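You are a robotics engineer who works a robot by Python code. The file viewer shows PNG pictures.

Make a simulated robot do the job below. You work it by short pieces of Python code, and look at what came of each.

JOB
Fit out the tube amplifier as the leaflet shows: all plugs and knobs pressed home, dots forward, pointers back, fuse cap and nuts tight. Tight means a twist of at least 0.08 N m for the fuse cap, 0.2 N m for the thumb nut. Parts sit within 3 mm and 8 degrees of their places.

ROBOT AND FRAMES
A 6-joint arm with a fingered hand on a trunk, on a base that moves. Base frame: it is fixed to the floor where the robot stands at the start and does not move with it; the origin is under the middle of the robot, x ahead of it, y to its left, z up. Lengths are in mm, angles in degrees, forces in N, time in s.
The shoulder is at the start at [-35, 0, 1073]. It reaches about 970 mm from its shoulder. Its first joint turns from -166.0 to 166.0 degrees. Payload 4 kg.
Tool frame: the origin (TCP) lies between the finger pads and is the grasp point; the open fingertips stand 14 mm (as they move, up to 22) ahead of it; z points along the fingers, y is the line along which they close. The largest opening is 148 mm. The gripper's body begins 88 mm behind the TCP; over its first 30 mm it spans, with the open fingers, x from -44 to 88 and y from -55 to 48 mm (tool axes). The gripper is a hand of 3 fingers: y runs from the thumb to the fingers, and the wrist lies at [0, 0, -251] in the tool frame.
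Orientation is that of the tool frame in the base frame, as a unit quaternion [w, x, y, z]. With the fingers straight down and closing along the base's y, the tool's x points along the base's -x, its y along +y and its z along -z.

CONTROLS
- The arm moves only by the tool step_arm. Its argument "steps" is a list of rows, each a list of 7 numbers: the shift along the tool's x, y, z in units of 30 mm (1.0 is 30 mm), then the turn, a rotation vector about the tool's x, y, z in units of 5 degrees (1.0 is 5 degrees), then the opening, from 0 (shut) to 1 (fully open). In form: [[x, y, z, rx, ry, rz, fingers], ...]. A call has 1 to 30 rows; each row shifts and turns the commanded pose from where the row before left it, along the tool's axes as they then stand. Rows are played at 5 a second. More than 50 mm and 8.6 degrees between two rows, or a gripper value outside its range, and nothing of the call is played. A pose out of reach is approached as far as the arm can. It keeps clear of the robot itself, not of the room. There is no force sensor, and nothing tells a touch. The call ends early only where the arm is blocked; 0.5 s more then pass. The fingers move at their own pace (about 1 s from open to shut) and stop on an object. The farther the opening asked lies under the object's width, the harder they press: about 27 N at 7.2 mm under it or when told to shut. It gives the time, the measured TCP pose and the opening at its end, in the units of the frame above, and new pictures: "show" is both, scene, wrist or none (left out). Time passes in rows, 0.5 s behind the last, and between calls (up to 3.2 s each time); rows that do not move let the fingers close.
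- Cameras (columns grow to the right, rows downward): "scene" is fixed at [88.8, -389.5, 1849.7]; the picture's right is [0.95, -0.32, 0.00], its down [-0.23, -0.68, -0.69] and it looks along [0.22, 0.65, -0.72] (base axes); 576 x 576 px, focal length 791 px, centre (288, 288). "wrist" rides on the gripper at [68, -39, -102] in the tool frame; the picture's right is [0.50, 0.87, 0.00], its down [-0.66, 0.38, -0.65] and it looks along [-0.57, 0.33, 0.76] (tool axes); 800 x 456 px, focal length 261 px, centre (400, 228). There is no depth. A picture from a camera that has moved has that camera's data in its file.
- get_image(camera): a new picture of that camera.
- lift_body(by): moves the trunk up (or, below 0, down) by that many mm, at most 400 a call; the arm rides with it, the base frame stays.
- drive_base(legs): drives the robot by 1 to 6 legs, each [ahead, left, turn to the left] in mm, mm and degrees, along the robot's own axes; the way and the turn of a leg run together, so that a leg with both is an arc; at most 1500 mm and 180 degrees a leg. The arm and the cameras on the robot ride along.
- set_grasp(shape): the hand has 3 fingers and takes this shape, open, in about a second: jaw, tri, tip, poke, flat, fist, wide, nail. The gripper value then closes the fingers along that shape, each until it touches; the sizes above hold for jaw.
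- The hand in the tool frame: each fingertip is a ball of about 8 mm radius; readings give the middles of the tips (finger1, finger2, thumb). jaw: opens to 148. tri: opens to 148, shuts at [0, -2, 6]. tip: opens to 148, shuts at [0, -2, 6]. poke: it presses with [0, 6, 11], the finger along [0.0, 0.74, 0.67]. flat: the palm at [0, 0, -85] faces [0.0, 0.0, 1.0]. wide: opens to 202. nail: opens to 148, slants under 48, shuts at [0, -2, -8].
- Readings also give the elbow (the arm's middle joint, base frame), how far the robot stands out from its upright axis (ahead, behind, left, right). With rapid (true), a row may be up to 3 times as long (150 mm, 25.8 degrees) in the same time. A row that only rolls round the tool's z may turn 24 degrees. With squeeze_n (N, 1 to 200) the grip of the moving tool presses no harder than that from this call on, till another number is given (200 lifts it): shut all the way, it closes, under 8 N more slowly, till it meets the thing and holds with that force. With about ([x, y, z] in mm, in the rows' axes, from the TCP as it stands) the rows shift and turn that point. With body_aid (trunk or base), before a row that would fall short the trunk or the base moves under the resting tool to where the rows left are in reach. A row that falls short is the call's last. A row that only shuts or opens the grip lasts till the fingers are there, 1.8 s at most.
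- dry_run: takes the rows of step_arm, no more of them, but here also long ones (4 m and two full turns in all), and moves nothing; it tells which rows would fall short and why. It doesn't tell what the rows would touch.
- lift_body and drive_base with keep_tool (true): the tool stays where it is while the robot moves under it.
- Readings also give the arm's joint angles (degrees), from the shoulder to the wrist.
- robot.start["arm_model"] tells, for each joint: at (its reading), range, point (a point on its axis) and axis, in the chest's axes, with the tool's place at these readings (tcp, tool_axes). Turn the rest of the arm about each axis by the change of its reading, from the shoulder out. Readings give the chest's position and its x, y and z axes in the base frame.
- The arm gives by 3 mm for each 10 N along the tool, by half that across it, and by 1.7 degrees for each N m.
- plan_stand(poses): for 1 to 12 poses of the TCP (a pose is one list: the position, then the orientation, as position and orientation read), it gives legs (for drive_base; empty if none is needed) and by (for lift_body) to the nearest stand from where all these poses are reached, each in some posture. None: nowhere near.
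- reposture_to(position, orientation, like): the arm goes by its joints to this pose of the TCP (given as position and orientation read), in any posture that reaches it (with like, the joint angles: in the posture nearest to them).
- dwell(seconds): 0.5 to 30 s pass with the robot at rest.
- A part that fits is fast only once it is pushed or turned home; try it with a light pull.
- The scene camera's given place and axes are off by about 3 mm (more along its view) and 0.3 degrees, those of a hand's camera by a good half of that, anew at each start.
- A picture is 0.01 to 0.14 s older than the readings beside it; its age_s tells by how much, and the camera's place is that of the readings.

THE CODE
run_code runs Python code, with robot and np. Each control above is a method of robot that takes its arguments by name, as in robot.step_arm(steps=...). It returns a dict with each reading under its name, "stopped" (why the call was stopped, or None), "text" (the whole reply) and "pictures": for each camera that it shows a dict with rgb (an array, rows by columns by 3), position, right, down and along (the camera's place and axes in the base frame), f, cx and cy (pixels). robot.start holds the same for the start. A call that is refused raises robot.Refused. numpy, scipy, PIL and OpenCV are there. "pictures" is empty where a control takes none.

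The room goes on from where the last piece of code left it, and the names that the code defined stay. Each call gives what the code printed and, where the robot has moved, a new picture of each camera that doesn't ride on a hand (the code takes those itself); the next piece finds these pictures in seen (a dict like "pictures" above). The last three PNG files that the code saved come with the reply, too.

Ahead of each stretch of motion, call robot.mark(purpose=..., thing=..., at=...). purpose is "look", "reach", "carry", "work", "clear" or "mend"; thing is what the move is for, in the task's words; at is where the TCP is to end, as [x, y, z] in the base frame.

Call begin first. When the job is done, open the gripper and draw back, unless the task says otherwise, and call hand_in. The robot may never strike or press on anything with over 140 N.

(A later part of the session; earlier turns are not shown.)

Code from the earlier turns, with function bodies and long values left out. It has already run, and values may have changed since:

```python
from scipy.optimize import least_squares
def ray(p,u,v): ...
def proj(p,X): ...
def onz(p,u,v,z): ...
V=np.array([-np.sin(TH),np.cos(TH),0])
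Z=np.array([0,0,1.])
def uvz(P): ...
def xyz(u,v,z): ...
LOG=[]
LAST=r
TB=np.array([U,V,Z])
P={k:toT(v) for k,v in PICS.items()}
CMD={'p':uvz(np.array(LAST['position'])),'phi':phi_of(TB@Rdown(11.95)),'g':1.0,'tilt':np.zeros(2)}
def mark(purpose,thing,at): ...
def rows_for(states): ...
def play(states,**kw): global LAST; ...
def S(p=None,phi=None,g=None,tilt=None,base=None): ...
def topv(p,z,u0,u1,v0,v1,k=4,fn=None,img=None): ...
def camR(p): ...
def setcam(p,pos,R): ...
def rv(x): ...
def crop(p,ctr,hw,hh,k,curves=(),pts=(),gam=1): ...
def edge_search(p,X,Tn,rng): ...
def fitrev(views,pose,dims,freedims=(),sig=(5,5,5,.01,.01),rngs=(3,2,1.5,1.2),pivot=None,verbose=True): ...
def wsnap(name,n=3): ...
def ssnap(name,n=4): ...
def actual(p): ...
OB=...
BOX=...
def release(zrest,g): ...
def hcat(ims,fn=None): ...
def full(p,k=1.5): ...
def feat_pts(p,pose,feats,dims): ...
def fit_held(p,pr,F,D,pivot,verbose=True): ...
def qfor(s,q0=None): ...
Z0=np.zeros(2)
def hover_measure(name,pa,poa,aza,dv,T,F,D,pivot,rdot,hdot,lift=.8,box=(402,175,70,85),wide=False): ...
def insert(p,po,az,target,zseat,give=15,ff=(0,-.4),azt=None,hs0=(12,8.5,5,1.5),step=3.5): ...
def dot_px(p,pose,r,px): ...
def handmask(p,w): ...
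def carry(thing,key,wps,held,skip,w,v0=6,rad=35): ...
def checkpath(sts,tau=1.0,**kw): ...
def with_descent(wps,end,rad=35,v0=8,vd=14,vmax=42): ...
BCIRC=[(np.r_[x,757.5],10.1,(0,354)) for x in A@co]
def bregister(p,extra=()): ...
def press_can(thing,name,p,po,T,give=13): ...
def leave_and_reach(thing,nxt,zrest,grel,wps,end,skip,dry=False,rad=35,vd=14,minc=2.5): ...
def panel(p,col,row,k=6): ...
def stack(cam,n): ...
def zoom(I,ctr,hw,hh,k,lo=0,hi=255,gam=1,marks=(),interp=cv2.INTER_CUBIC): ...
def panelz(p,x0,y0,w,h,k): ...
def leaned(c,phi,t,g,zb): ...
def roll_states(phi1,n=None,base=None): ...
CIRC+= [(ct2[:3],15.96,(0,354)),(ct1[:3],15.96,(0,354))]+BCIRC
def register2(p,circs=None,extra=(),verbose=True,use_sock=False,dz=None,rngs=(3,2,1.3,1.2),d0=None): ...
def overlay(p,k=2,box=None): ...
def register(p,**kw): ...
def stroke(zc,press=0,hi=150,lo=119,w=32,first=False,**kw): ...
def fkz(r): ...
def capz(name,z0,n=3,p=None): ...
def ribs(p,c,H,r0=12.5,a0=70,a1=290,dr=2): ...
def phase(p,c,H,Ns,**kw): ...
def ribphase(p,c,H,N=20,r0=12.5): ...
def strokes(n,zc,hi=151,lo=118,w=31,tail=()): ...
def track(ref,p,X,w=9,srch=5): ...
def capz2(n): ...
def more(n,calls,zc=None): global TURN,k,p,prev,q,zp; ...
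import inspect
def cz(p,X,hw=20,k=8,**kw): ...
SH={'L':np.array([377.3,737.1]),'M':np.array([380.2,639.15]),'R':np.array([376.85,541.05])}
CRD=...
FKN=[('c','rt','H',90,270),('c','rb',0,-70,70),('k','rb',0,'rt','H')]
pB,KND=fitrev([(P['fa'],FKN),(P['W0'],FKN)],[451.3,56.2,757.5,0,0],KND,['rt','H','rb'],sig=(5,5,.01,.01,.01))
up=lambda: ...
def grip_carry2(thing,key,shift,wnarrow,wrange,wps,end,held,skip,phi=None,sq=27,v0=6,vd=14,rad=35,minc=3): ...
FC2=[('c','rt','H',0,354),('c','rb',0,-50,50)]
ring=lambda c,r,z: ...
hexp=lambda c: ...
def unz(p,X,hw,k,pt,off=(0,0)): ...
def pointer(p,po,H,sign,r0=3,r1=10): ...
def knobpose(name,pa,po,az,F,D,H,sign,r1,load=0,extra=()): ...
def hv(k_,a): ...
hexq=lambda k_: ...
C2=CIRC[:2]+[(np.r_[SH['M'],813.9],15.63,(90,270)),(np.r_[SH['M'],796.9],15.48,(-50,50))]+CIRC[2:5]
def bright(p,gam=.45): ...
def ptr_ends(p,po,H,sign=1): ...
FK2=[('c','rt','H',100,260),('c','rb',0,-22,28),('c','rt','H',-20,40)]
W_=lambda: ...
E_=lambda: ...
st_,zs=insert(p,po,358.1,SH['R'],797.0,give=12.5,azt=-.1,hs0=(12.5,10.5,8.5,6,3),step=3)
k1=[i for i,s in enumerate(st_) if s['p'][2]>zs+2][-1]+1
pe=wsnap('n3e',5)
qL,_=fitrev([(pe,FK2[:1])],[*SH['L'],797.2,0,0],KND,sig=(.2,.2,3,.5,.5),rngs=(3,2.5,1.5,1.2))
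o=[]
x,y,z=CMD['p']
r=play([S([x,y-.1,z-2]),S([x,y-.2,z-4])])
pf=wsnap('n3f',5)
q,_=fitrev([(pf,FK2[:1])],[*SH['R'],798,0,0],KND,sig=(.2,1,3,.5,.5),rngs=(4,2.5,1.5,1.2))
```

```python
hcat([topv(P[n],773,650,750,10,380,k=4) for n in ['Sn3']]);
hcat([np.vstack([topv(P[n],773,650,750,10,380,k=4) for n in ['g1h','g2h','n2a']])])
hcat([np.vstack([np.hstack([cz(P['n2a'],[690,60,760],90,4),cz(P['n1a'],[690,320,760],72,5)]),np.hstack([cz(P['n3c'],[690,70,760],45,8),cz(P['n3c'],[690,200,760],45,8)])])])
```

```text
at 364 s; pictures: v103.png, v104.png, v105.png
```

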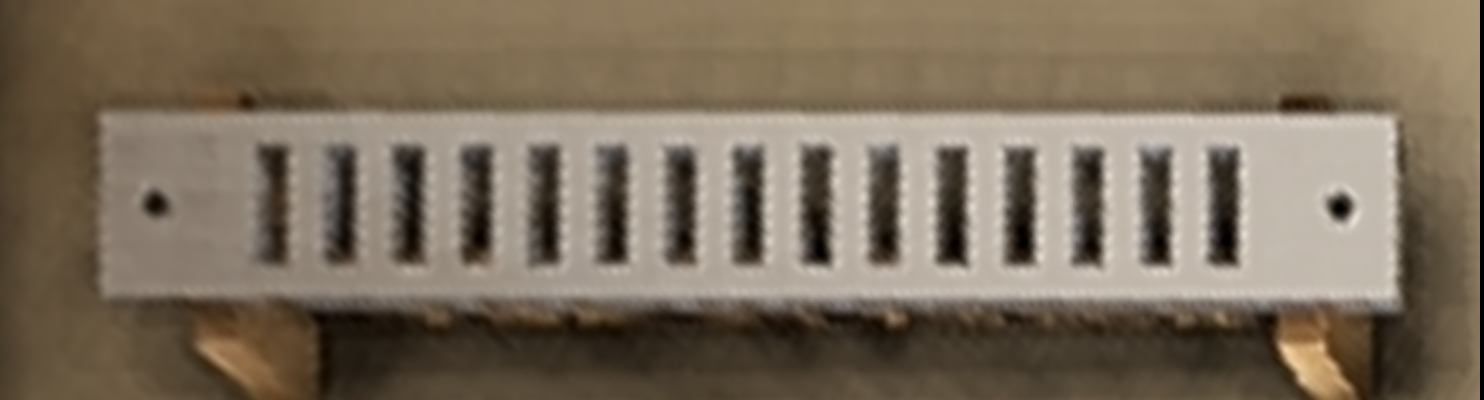

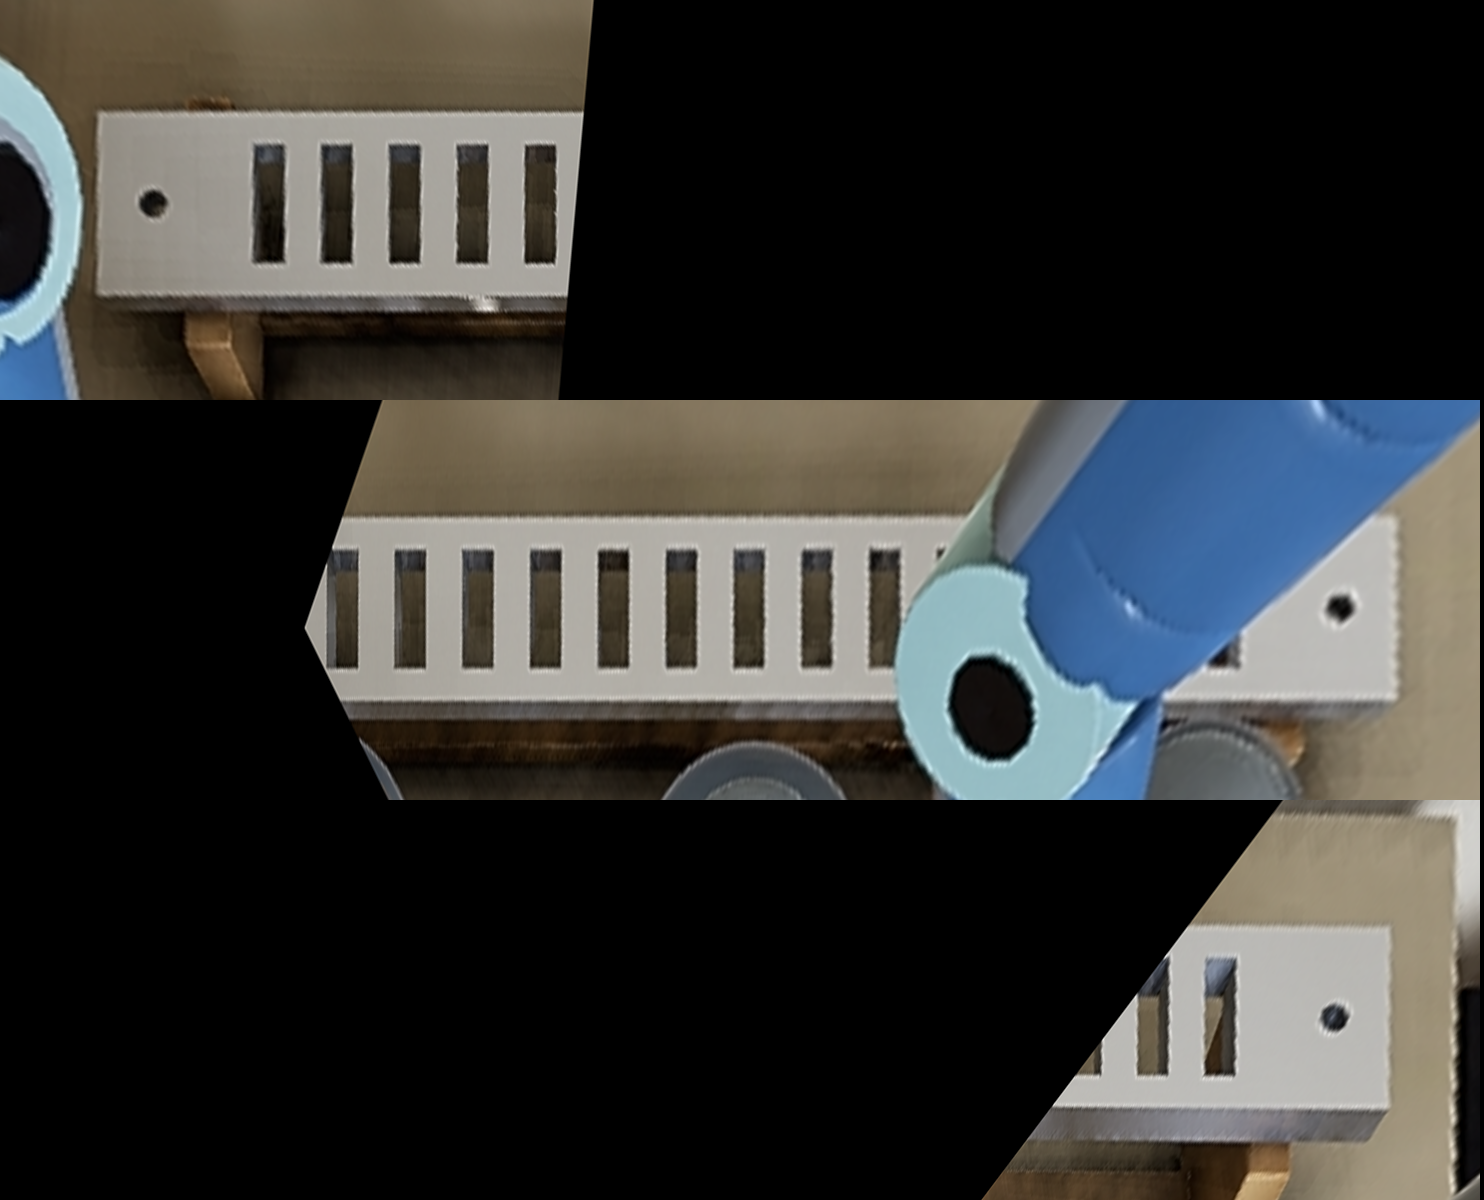

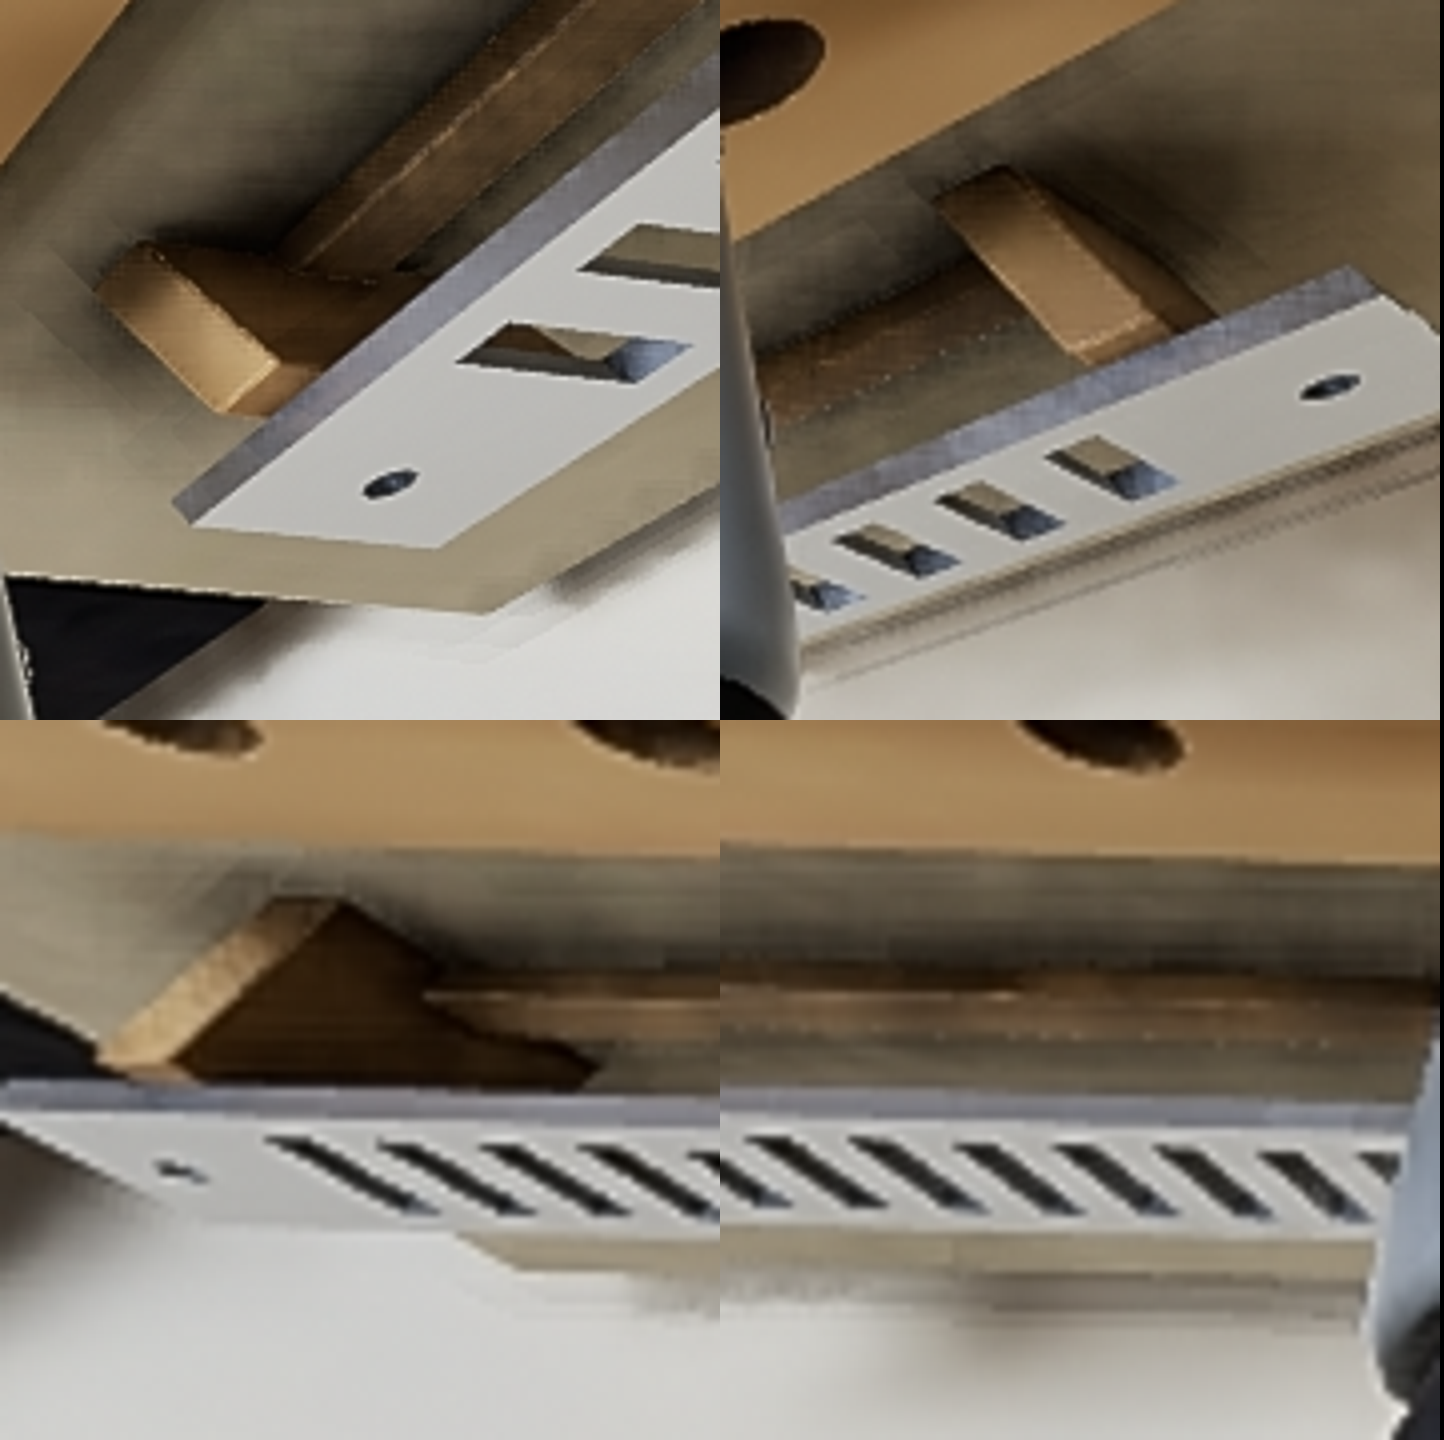

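```python
ps=P['Sn3']
print('table back edge',[np.round(onz(ps,*q,738),0) for q in [(445,268),(570,383)]])
print('wall box rays at u=780',[np.round((lambda o,d:o+d*(780-o[0])/d[0])(*ray(ps,*q))) for q in [(470,40),(412,2),(510,15)]])
for u in (688.3,680):
    print(u,qfor(S([u,193.3,773],180,0,Z0)),qfor(S([u,193.3,830],180,0,Z0)))
print(sorted({(r['width'],tuple(t[2] for t in r['fingertips'])) for c,r in LOG if r['width']>50 and c['g']>.1}))
o=[]
for n,pp in P.items():
    if pp['rgb'].shape[1]!=800: continue
    for k_,c in (('R',[472.6,490.5,946.8]),('L',[472.7,786.9,946.8])):
        X=np.array(c,float);d=(X-pp['position'])@pp['along'];q=proj(pp,X)
        if d>0 and 10<q[0]<790 and 10<q[1]<440: o.append((k_,round(float(np.linalg.norm(X-pp['position']))),n,'d' in pp,np.round(q).astype(int).tolist()))
for k_ in('L','R'): print([x for x in sorted(o) if x[0]==k_][:16])
hcat([full(P['W0'],1),full(P['W1'],1)])
```

```text
table back edge [array([845., 392., 738.]), array([851.,  57., 738.])]
wall box rays at u=780 [array([ 780.,  372., 1260.]), array([ 780.,  512., 1259.]), array([ 780.,  307., 1328.])]
688.3 (array([ 14. ,  61.4,   0. ,  48.9,   2.6,  60.5, -75.7]), np.float64(0.0)) (array([ 14.2,  56.2,   0. ,  49.7,   2.5,  64.8, -75.7]), np.float64(0.0))
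680 (array([ 14.2,  59.6,   0. ,  52.7,   2.7,  58.4, -76. ]), np.float64(0.0)) (array([ 14.4,  54.4,   0. ,  53.5,   2.6,  62.8, -76. ]), np.float64(0.0))
[(51.5, (5.6, 5.8, 6.0)), (51.6, (5.9, 5.9, 5.8)), (62.4, (5.7, 6.5, 5.5))]
[('L', 110, 'b1d', True, [520, 284]), ('L', 123, 'b1c', True, [511, 246]), ('L', 130, 'b2d', True, [771, 215]), ('L', 144, 'b2c', True, [709, 183]), ('L', 186, 'y2c', True, [541, 430]), ('L', 198, 'c1c', True, [378, 404]), ('L', 226, 'c1h', True, [388, 315]), ('L', 277, 'W1', True, [373, 261]), ('L', 559, 'W0', True, [707, 321])]
[('R', 108, 'r2d', True, [305, 297]), ('R', 117, 'r2c', True, [312, 263]), ('R', 144, 'g1c', True, [27, 290]), ('R', 151, 'r1d', True, [115, 289]), ('R', 161, 'r1c', True, [152, 253]), ('R', 187, 'y1c', True, [267, 432]), ('R', 201, 'c2c', True, [422, 407]), ('R', 225, 'c2h', True, [418, 314]), ('R', 229, 'b2d', True, [52, 341]), ('R', 232, 'b2c', True, [82, 308]), ('R', 328, 'W0', True, [518, 280])]
at 364 s; pictures: v106.png
```

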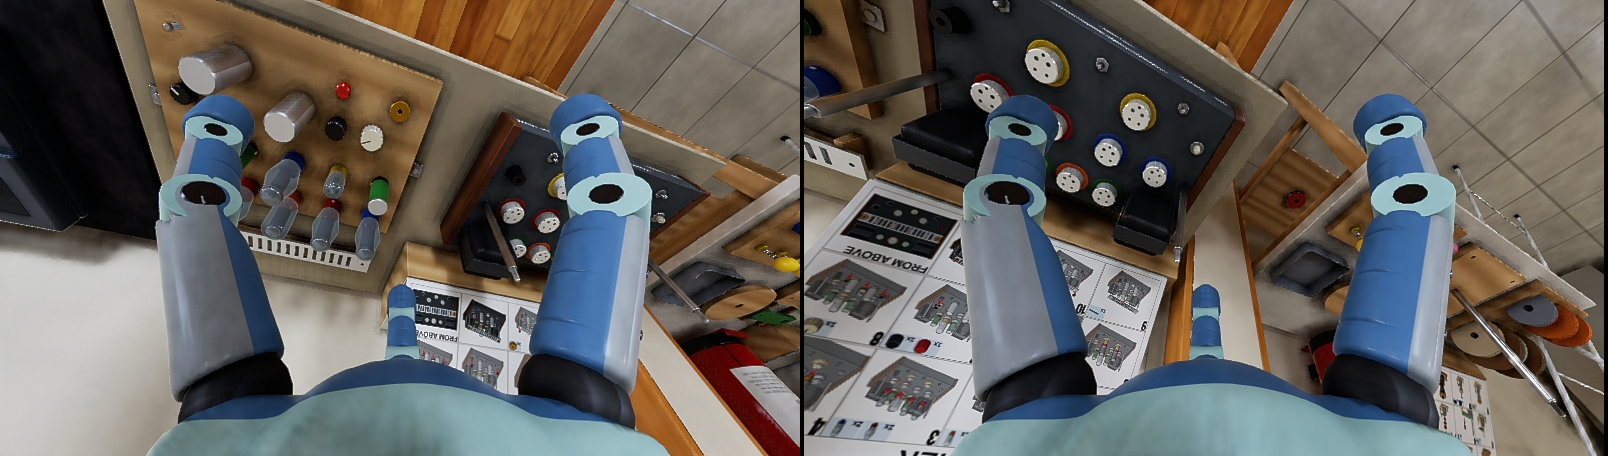

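```python
ST={'L':np.array([472.7,786.9]),'R':np.array([472.6,490.5])}
VP={'L':['b1d','b1c','b2d','c1h'],'R':['r2d','r2c','r1c','c2h']}
hcat([np.vstack([np.hstack([cz(P[n],[*ST[k_],939],32,6,gam=.8,curves=[ring(ST[k_],2,946.8),ring(ST[k_],5.5,930)]) for n in VP[k_]]) for k_ in 'LR'])])
```

```text
at 364 s; pictures: v107.png
```

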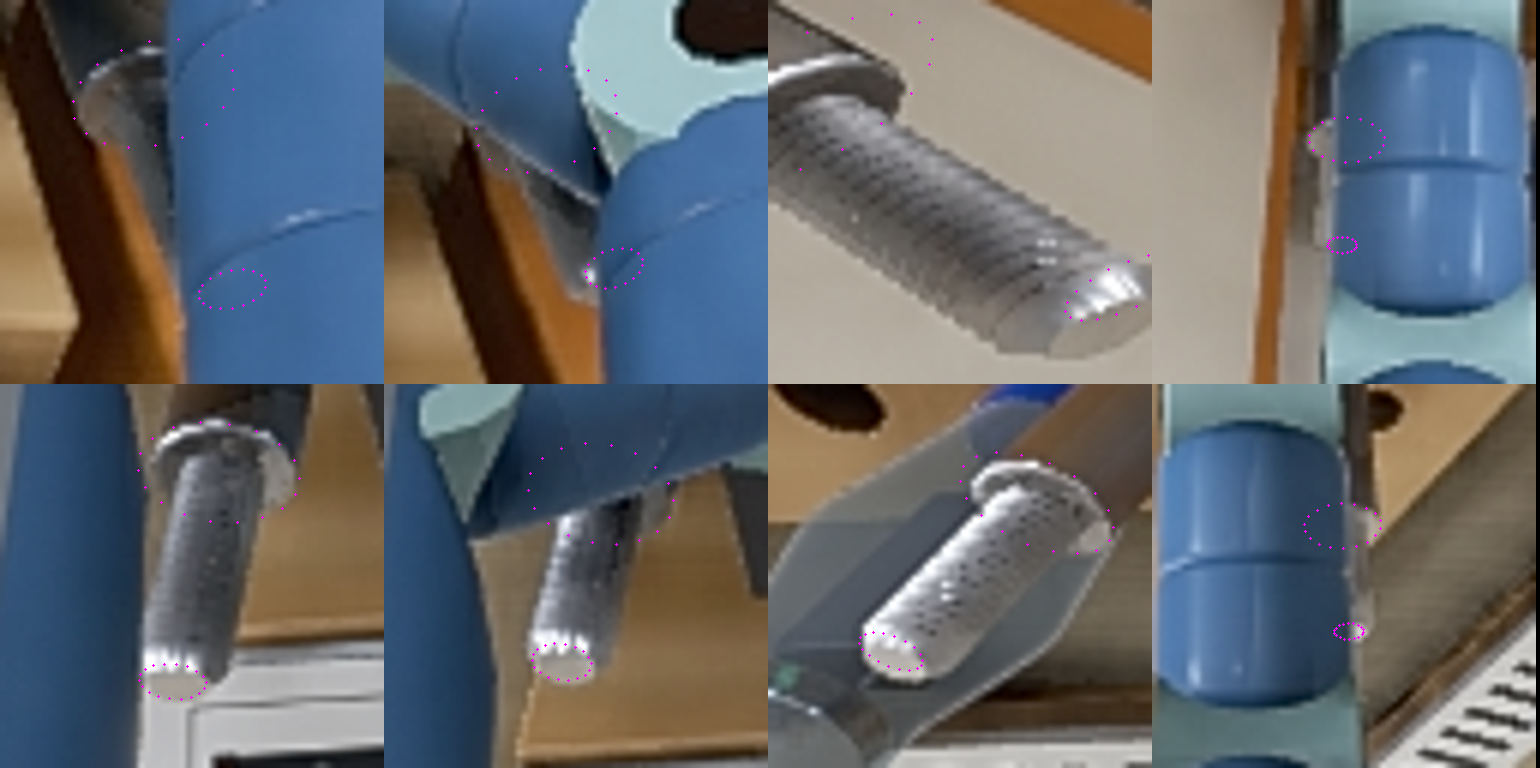

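```python
OB['knobR']=('knob',*SH['R'],797.8);OB.pop('shR',None)
BOX['plate']=([675.6,31,768],[721.6,355.5,773]);BOX['table']=([300,-20,700],[845,900,738])
g0=np.array([686.3,193.7]);G=92/148
W_=lambda:[S([*CMD['p'][:2],850],183,tilt=Z0),S([375,541,892],181,tilt=Z0),S([392,430,892],180,tilt=Z0),S([*g0,850],179.8,G,Z0),S([*g0,805],179.8,G,Z0)]
E_=lambda:S([*g0,773.5],179.8,G,Z0)
rel=release(809.5,35/148)
keep={k:np.copy(v) for k,v in CMD.items()};CMD.update(rel[-1]);go=with_descent(W_(),E_(),rad=30);c=checkpath(go,skip=['board','deck']);d_=robot.dry_run(steps=rows_for(go[:30])) if False else None;CMD.update(keep)
print(robot.dry_run(steps=rows_for((rel+go)[:30]))['text'][:600]);print([np.round(s['p']).tolist() for s in go])
```

```text
rows 19 clear [('knobR', (3.9, [375.0, 543.0, 813.0])), ('plate', (8.3, [686.0, 194.0, 780.0])), ('can2', (11.5, [375.0, 543.0, 810.0]))]
every row is in reach
fingertips at the last pose, as now bent (base frame): [[622.0, 348.0, 772.0], [647.0, 340.0, 772.0], [626.0, 320.0, 772.0]]
[[375.0, 543.0, 824.0], [375.0, 543.0, 853.0], [377.0, 530.0, 889.0], [383.0, 489.0, 892.0], [390.0, 448.0, 892.0], [412.0, 414.0, 889.0], [445.0, 388.0, 884.0], [477.0, 362.0, 880.0], [510.0, 336.0, 875.0], [542.0, 310.0, 871.0], [574.0, 284.0, 866.0], [607.0, 258.0, 861.0], [639.0, 232.0, 857.0], [671.0, 206.0, 851.0], [686.0, 194.0, 826.0], [686.0, 194.0, 805.0], [686.0, 194.0, 793.0], [686.0, 194.0, 780.0], [686.0, 194.0, 774.0]]
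at 364 s; pictures: scene
```

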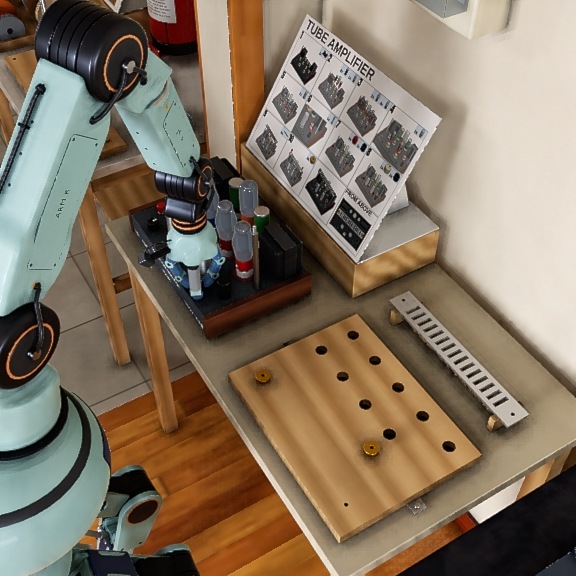

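```python
mark('clear','second black knob',rel[-1]['p']);play(rel)
mark('reach','guard plate',go[-1]['p']);r=play(go);print(r['fingertips'])
p=wsnap('pa',5);handmask(p,88);register2(p,BCIRC,d0=np.array([2.2,-.4,2.5,0,-.1,0]),rngs=(5,3,2,1.3,1.2));print(actual(p)[0])
hcat([full(p,1.75)]);hcat([topv(p,773,650,750,10,380,k=4)])
```

```text
t 365.4 cmd [375.  543.4 809.5] 184.8 read-cmd [ 2.2 -1.3  0.7] rot [0.05, 0.17, 0.01] w 34.3 q [-27.3, 23.7, 0.0, 126.2, -11.2, 22.2, -28.1] chestz 1077.7
t 369.6 cmd [686.3 193.7 773.5] 179.8 read-cmd [ 2.9  0.2 -0.5] rot [0.11, -0.04, 0.03] w 91.2 q [14.0, 60.9, 0.0, 49.5, 2.7, 60.1, -75.8] chestz 1077.7
[[46.8, 26.6, 5.8], [-46.2, 27.8, 5.7], [-0.1, -54.1, 5.5]]
numpy/_core/fromnumeric.py:3860: RuntimeWarning: Mean of empty slice.
  return _methods._mean(a, axis=axis, dtype=dtype,
numpy/_core/_methods.py:144: RuntimeWarning: invalid value encountered in scalar divide
  ret = ret.dtype.type(ret / rcount)
reg2 [0, 0, 0, 0, 0, 0, 0, 0, 0] 0 d [2.2, -0.4, 2.5, 0.0, 0.0, 0.0] med nan
[688.5 193.3 776. ]
at 370 s; pictures: scene, v108.png, v109.png
```

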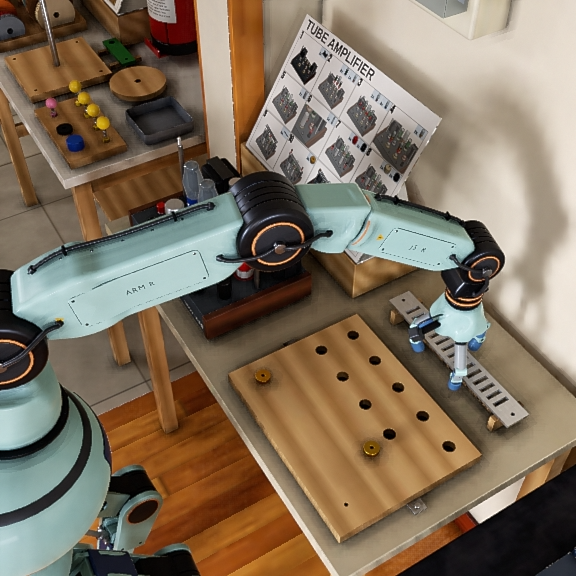

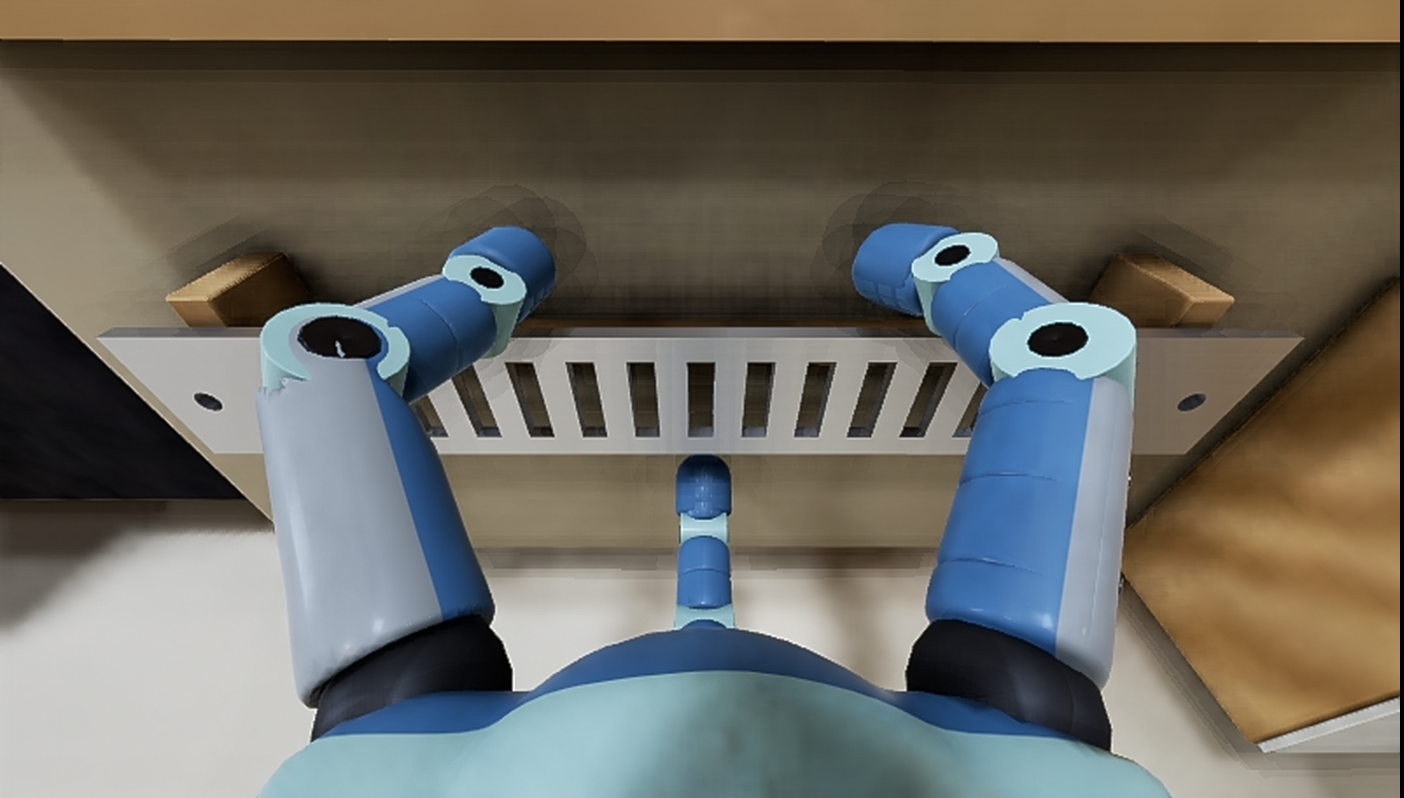

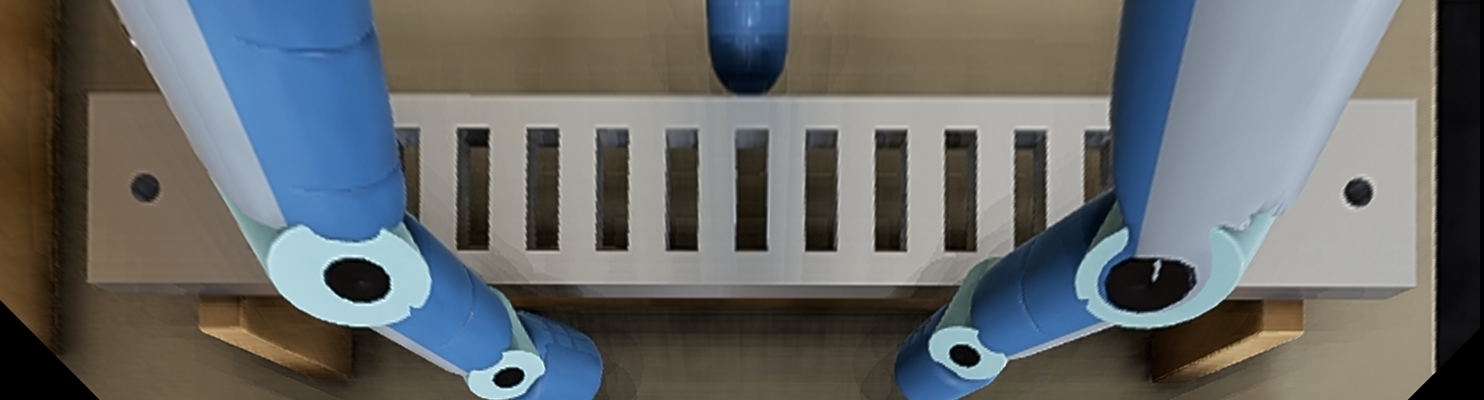

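```python
PLD={'hw':23.,'hl':162.,'hs':148.,'rh':3.4,'sw':15.,'sl':4.,'sp':17.}
def plate_pts(D,holes_only=False):
    X=[];Tn=[];tag=[]
    def seg(a,b,n,t):
        a=np.array(a,float);b=np.array(b,float)
        for s in (np.arange(n)+.5)/n: X.append([*(a+(b-a)*s),0]);Tn.append([*((b-a)/np.linalg.norm(b-a)),0]);tag.append(t)
    for sg in(1,-1):
        for a in np.radians(np.arange(0,360,15)): X.append([D['rh']*np.cos(a),sg*D['hs']+D['rh']*np.sin(a),0]);Tn.append([-np.sin(a),np.cos(a),0]);tag.append('hole')
        seg([-D['hw']+2,sg*D['hl']],[D['hw']-2,sg*D['hl']],14,'end')
    seg([D['hw'],-D['hl']+2],[D['hw'],D['hl']-2],100,'back');seg([-D['hw'],-D['hl']+2],[-D['hw'],D['hl']-2],100,'front')
    for i in range(-7,8):
        for sg in(1,-1): seg([-D['sw']+2,i*D['sp']+sg*D['sl']],[D['sw']-2,i*D['sp']+sg*D['sl']],5,'slot');seg([sg*D['sw'],i*D['sp']-2.5],[sg*D['sw'],i*D['sp']+2.5],3,'slot')
    return np.array(X),np.array(Tn),np.array(tag)
def plate_w(po,X,vec=False): return X@rv(po[3:6]).T+(0 if vec else po[:3])
def fit_plate(p,po,D=PLD,free=(),sig=(5,5,5,2,2,2),rngs=(5,3,2,1.3,1.2)):
    po=np.array(po,float);x=np.r_[po,[D[k] for k in free]]
    for rng in rngs:
        d=dict(D,**dict(zip(free,x[6:])));X,Tn,tag=plate_pts(d);q,n,ok=edge_search(p,plate_w(x,X),plate_w(x,Tn,True),rng)
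        ok&=(q[:,0]>3)&(q[:,0]<797)&(q[:,1]>3)&(q[:,1]<453);ok&=~p['mask'][np.clip(q[:,1].astype(int),0,455),np.clip(q[:,0].astype(int),0,799)]
        def res(x): return ((proj(p,plate_w(x,plate_pts(dict(D,**dict(zip(free,x[6:]))))[0] if free else X))-q)*n).sum(1)
        def f(x):
            r=res(x)[ok]/(.3*rng);return np.r_[np.sign(r)*np.sqrt(np.log1p(r*r*2)/2),(x[:6]-po)/sig,(x[6:]-[D[k] for k in free])/2]
        x=least_squares(f,x,x_scale='jac').x
    r=res(x);d=dict(D,**dict(zip(free,x[6:])))
    print('plate',np.round(x[:6],2).tolist(),{k:round(float(d[k]),2) for k in free},{t:(int((ok&(tag==t)).sum()),round(float(np.median(np.abs(r[ok&(tag==t)]))),2)) for t in set(tag) if (ok&(tag==t)).any()})
    return x[:6],d,plate_w(x,X)[ok]
p=P['pa'];handmask(p,88)
setcam(p,p['position']-[0,0,2.4],camR(p)) if 'adj' not in p else None;p['adj']=1
pl,D2,U=fit_plate(p,[700.5,192.5,773,0,0,-.2],free=('hw','hl','rh','sw','sl','sp'));h=actual(p)[0];print(h,pl[:3]-h)
hcat([crop(p,(400,225),390,70,2,curves=[U])])
```

```text
plate [700.19, 192.08, 773.17, -0.02, 0.06, -0.21] {'hw': 23.06, 'hl': 162.03, 'rh': 3.41, 'sw': 14.87, 'sl': 3.87, 'sp': 16.99} {np.str_('end'): (28, 0.07), np.str_('front'): (60, 0.06), np.str_('back'): (50, 0.09), np.str_('slot'): (123, 0.08), np.str_('hole'): (48, 0.07)}
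[688.5 193.3 773.6] [11.7 -1.2 -0.4]
crop origin 10 155 k 2
at 370 s; pictures: v110.png
```

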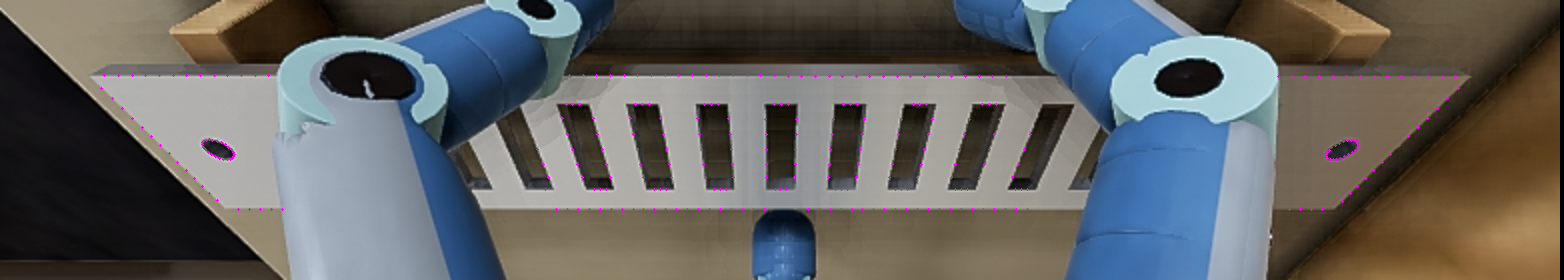

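```python
VP={'L':['b2c','y2c','W1','n1c','n3c'],'R':['r2c','r1c','g1c','y1c','b2c']}
SD={'rs':3.,'rp':5.5,'rt':2.,'H':16.8}
FS=[('s','rs',4,14),('c','rt','H',0,354),('s','rp',-40,-3)]
ims=[]
for k_ in 'LR':
    ims.append(np.hstack([cz(P[n],[*ST[k_],936],30,5,gam=.8,curves=[feat_pts(P[n],[*ST[k_],930,0,0],FS,SD)[0]]) for n in VP[k_]]))
hcat([np.vstack(ims)])
```

```text
at 370 s; pictures: v111.png
```

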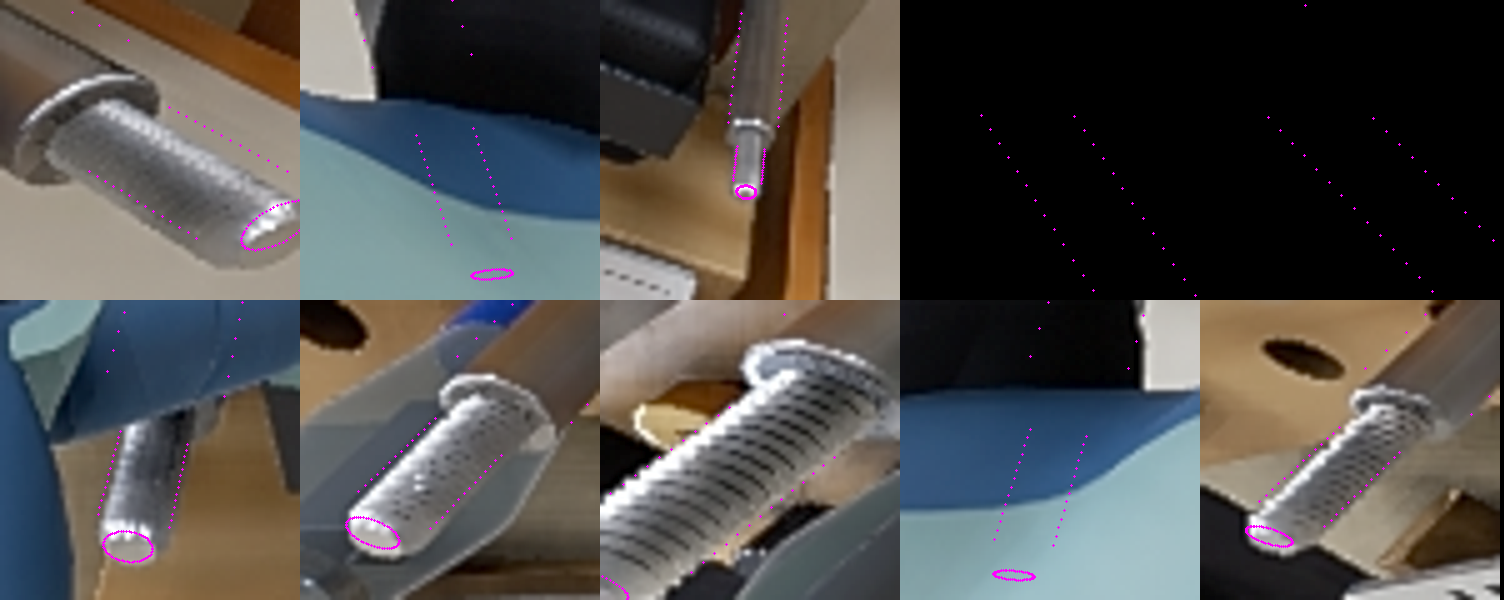

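```python
FS1=[('s','rs',4,14),('s','rp',-40,-4)];FS2=[('s','rs',4,14)];FS3=[('s','rp',-110,-20)]
SD={'rs':2.8,'rp':5.,'rt':2.,'H':16.8}
qR,SD=fitrev([(P['r2c'],[('s','rs',9,14)]),(P['r1c'],FS1),(P['g1c'],FS2),(P['b2c'],FS1),(P['n1c'],[('s','rp',-60,-25)])],[472.8,490.8,930,0,0],SD,['rs','rp'],sig=(2,2,.01,.01,.01),rngs=(3,2,1.5,1.2))
qL,_=fitrev([(P['b2c'],FS1),(P['W1'],FS1),(P['n1c'],[('s','rp',-60,-25)])],[473.4,786.8,930,0,0],SD,sig=(2,2,.01,.01,.01),rngs=(3,2,1.5,1.2))
for n in ['r2c','r1c','g1c','b2c','n1c','W1','c1h','c2h','n3c','n3d']:
    for q in (qR,qL):
        pp=P[n];x=proj(pp,q[:3]-[0,0,40]);
        if 0<x[0]<800 and 0<x[1]<456 and (q[:3]-pp['position'])@pp['along']>0: print(n,round(q[1]),np.round(x))
ims=[]
for k_,q in (('L',qL),('R',qR)):
    ims.append(np.hstack([cz(P[n],[*q[:2],934],36,5,gam=.8,curves=[feat_pts(P[n],q,FS,SD)[0]]) for n in {'L':['b2c','W1','b1c','b2d'],'R':['r2c','r1c','g1c','b2c']}[k_]]))
hcat([np.vstack(ims)])
```

```text
fit [473.11, 490.7, 930.0, -0.0, 0.0] {'rs': 2.97, 'rp': 4.89} med px [0.23, 0.19, 0.86, 0.08, 0.11] n [(28, 28), (55, 56), (9, 28), (56, 56), (28, 28)]
fit [474.52, 787.56, 930.0, 0.0, 0.0] {} med px [0.15, 0.37, 0.19] n [(44, 56), (49, 56), (28, 28)]
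r2c 491 [330. 188.]
r1c 491 [219. 186.]
r1c 788 [719. 167.]
g1c 491 [157. 192.]
b2c 491 [156. 239.]
b2c 788 [612. 129.]
n1c 491 [135. 412.]
n1c 788 [667. 413.]
W1 491 [62. 96.]
W1 788 [377. 227.]
c1h 788 [389. 264.]
c2h 491 [415. 262.]
n3c 491 [300. 412.]
n3d 491 [281. 450.]
at 370 s; pictures: v112.png
```

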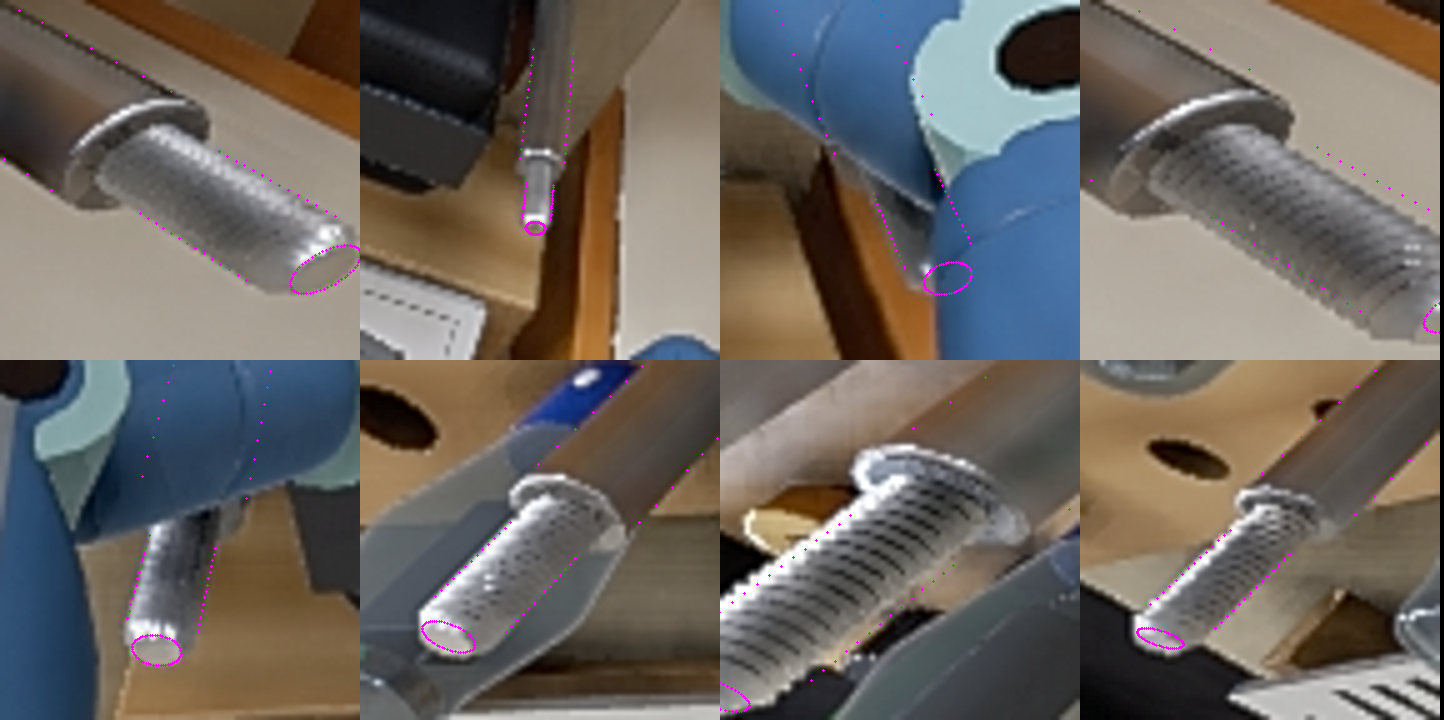

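```python
a=S(CMD['p']+[1.4,-1.2,2.0],g=73/148)
mark('reach','guard plate',a['p'])
r=play([a,a,S(g=0,base=a)],squeeze_n=16);print(r['fingertips'])
p=wsnap('pb',5);handmask(p,62);setcam(p,p['position'],camR(p))
h=actual(p)[0];pl2,_,U=fit_plate(p,[*(h+[10.3,0,-2]),0,0,-.2]);print(h,pl2[:3]-h)
hcat([crop(p,(400,205),390,90,2,curves=[U])])
```

```text
Traceback (most recent call last):
  File "code165", line 2, in <module>
    mark('reach','guard plate',a['p'])
    ~~~~^^^^^^^^^^^^^^^^^^^^^^^^^^^^^^
  File "code9", line 24, in mark
    def mark(purpose,thing,at): robot.mark(purpose=purpose,thing=thing,at=[round(float(x),1) for x in xyz(*at)])
                                                                                 ~~~~~^^^
TypeError: only length-1 arrays can be converted to Python scalars
at 370 s; pictures: none, as the robot has not moved
```

```python
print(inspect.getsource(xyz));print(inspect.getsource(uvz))
import types
used={}
for n,f in list(globals().items()):
    if isinstance(f,types.FunctionType):
        def names(c):
            s=set(c.co_names)
            for k in c.co_consts:
                if isinstance(k,types.CodeType): s|=names(k)
            return s
        for g_ in names(f.__code__):
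            if g_ in globals() and not callable(globals()[g_]) and not isinstance(globals()[g_],types.ModuleType): used.setdefault(g_,[]).append(n)
for k,v in used.items(): print(k,v[:6],np.shape(globals()[k]) if not isinstance(globals()[k],(dict,list)) else type(globals()[k]))
```

```text
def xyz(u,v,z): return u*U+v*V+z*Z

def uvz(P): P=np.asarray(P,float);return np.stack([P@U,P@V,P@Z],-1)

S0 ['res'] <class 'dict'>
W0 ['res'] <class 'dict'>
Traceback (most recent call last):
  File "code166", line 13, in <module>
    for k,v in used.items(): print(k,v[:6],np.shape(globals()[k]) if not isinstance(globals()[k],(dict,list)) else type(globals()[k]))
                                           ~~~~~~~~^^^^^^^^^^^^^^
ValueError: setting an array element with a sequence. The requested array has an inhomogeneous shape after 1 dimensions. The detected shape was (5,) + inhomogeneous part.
at 370 s; pictures: none, as the robot has not moved
```

```python
U=np.array([np.cos(np.radians(12.4)),np.sin(np.radians(12.4)),0.]);print(U,V,Z,TB,np.abs(TB[0]-U).max())
for k,v in used.items(): print(k,v[:5],type(globals()[k]).__name__,getattr(globals()[k],'shape',''))
print(uvz(np.array(LAST['position']))-CMD['p'])
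```

```text
[1.  0.2 0. ] [-0.2  1.   0. ] [0. 0. 1.] [[ 1.   0.2  0. ]
 [-0.2  1.   0. ]
 [ 0.   0.   1. ]] 0.0
S0 ['res'] dict 
W0 ['res'] dict 
LEAF ['flat'] tuple 
V ['uvz', 'xyz', 'topuv'] ndarray (3,)
U ['uvz', 'xyz', 'topuv'] ndarray (3,)
Z ['uvz', 'xyz', 'topuv'] ndarray (3,)
AM ['fk'] dict 
T ['fk', 'ik', 'rows_for', 'play', 'camR'] ndarray (2,)
x ['ik', 'runBA', 'fitrev', 'dot_px', 'register2'] ndarray (2,)
LAST ['snap', 'play', 'qfor'] dict 
robot ['snap', 'snapavg', 'mark', 'play', 'stack'] Robot <function Robot.__getattr__.<locals>.call at 0x7f1792e4f600>
CMD ['snap', 'rows_for', 'play', 'S', 'held_pose'] dict 
P ['snap', 'addlm', 'runBA', 'ssnap', 'hover_measure'] dict 
CAMAZ ['Rphi'] float64 ()
TB ['toT', 'fkT', 'play', 'qfor'] ndarray (3, 3)
LOG ['play'] list 
HP ['find_sock', 'sock_obs', 'holepos', 'hover_measure'] ndarray (5, 2)
SOCK ['sock_obs', 'holepos', 'runBA'] dict 
ZS ['sock_obs', 'runBA', 'hover_measure', 'press_check'] float64 ()
LM ['addlm', 'runBA'] dict 
OBS ['addlm', 'runBA'] list 
BA ['holepos', 'runBA', 'predcam', 'actual', 'toolray'] dict 
HE_R0 ['runBA', 'predcam', 'actual', 'toolray', 'register2'] ndarray (3, 3)
HE_t0 ['runBA', 'predcam', 'actual', 'toolray', 'register2'] ndarray (3,)
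_n ['hcat'] list 
BOX ['clearance'] dict 
OB ['clearance', 'grip_and_carry', 'carry', 'grip_carry2'] dict 
PROF ['clearance'] dict 
CIRC ['register2'] list 
BCIRC ['bregister'] list 
ZC ['press_can'] float 
CF ['press_can'] list 
CD ['press_can'] dict 
Wd ['panel', 'panelz'] float64 ()
ll ['panel', 'panelz'] ndarray (3,)
Ht ['panel', 'panelz'] float64 ()
upl ['panel', 'panelz'] ndarray (3,)
BRl ['panel', 'panelz'] ndarray (3,)
FCD ['capz', 'capz2', 'more'] dict 
HOLD ['capz'] ndarray (3,)
TURN ['capz', 'more'] int 
CX ['stroke', 'strokes'] ndarray (2,)
Z0 ['stroke', 'W_', 'E_'] ndarray (2,)
FE ['capz2'] list 
ref ['capz2'] dict 
zp ['more'] float64 ()
q ['more'] ndarray (5,)
p ['more'] dict 
prev ['more'] list 
k ['more'] str 
ci ['f'] int 
ri ['f'] int 
y0 ['f'] int 
x0 ['f'] int 
SH ['hv'] dict 
g0 ['W_', 'E_'] ndarray (2,)
G ['W_', 'E_'] float 
[ 2.9  0.2 -0.5]
at 370 s; pictures: none, as the robot has not moved
```

```python
a=S(CMD['p']+[1.4,-1.2,2.0],g=73/148)
mark('reach','guard plate',a['p'])
r=play([a,a,S(g=0,base=a)],squeeze_n=16);print(r['fingertips'])
p=wsnap('pb',5);handmask(p,62)
h=actual(p)[0];pl2,_,UP=fit_plate(p,[*(h+[10.3,0,-2]),0,0,-.2]);print(h,pl2[:3]-h)
hcat([crop(p,(400,205),390,90,2,curves=[UP])])
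```

```text
t 371.4 cmd [687.7 192.5 775.5] 179.8 read-cmd [ 2.1  0.5 -0.9] rot [0.07, -0.15, 0.03] w 57.6 q [14.1, 61.1, 0.0, 48.6, 2.7, 60.8, -75.7] chestz 1077.7
[[32.9, 18.7, 5.5], [-37.3, 22.1, 4.8], [0.1, -33.4, 5.4]]
plate [700.55, 193.55, 772.43, 0.0, 0.03, 0.09] {} {np.str_('end'): (28, 0.06), np.str_('front'): (55, 0.07), np.str_('back'): (52, 0.16), np.str_('slot'): (113, 0.21), np.str_('hole'): (48, 0.09)}
[687.7 192.5 775.5] [12.9  1.  -3.1]
crop origin 10 115 k 2
at 371 s; pictures: scene, v113.png
```

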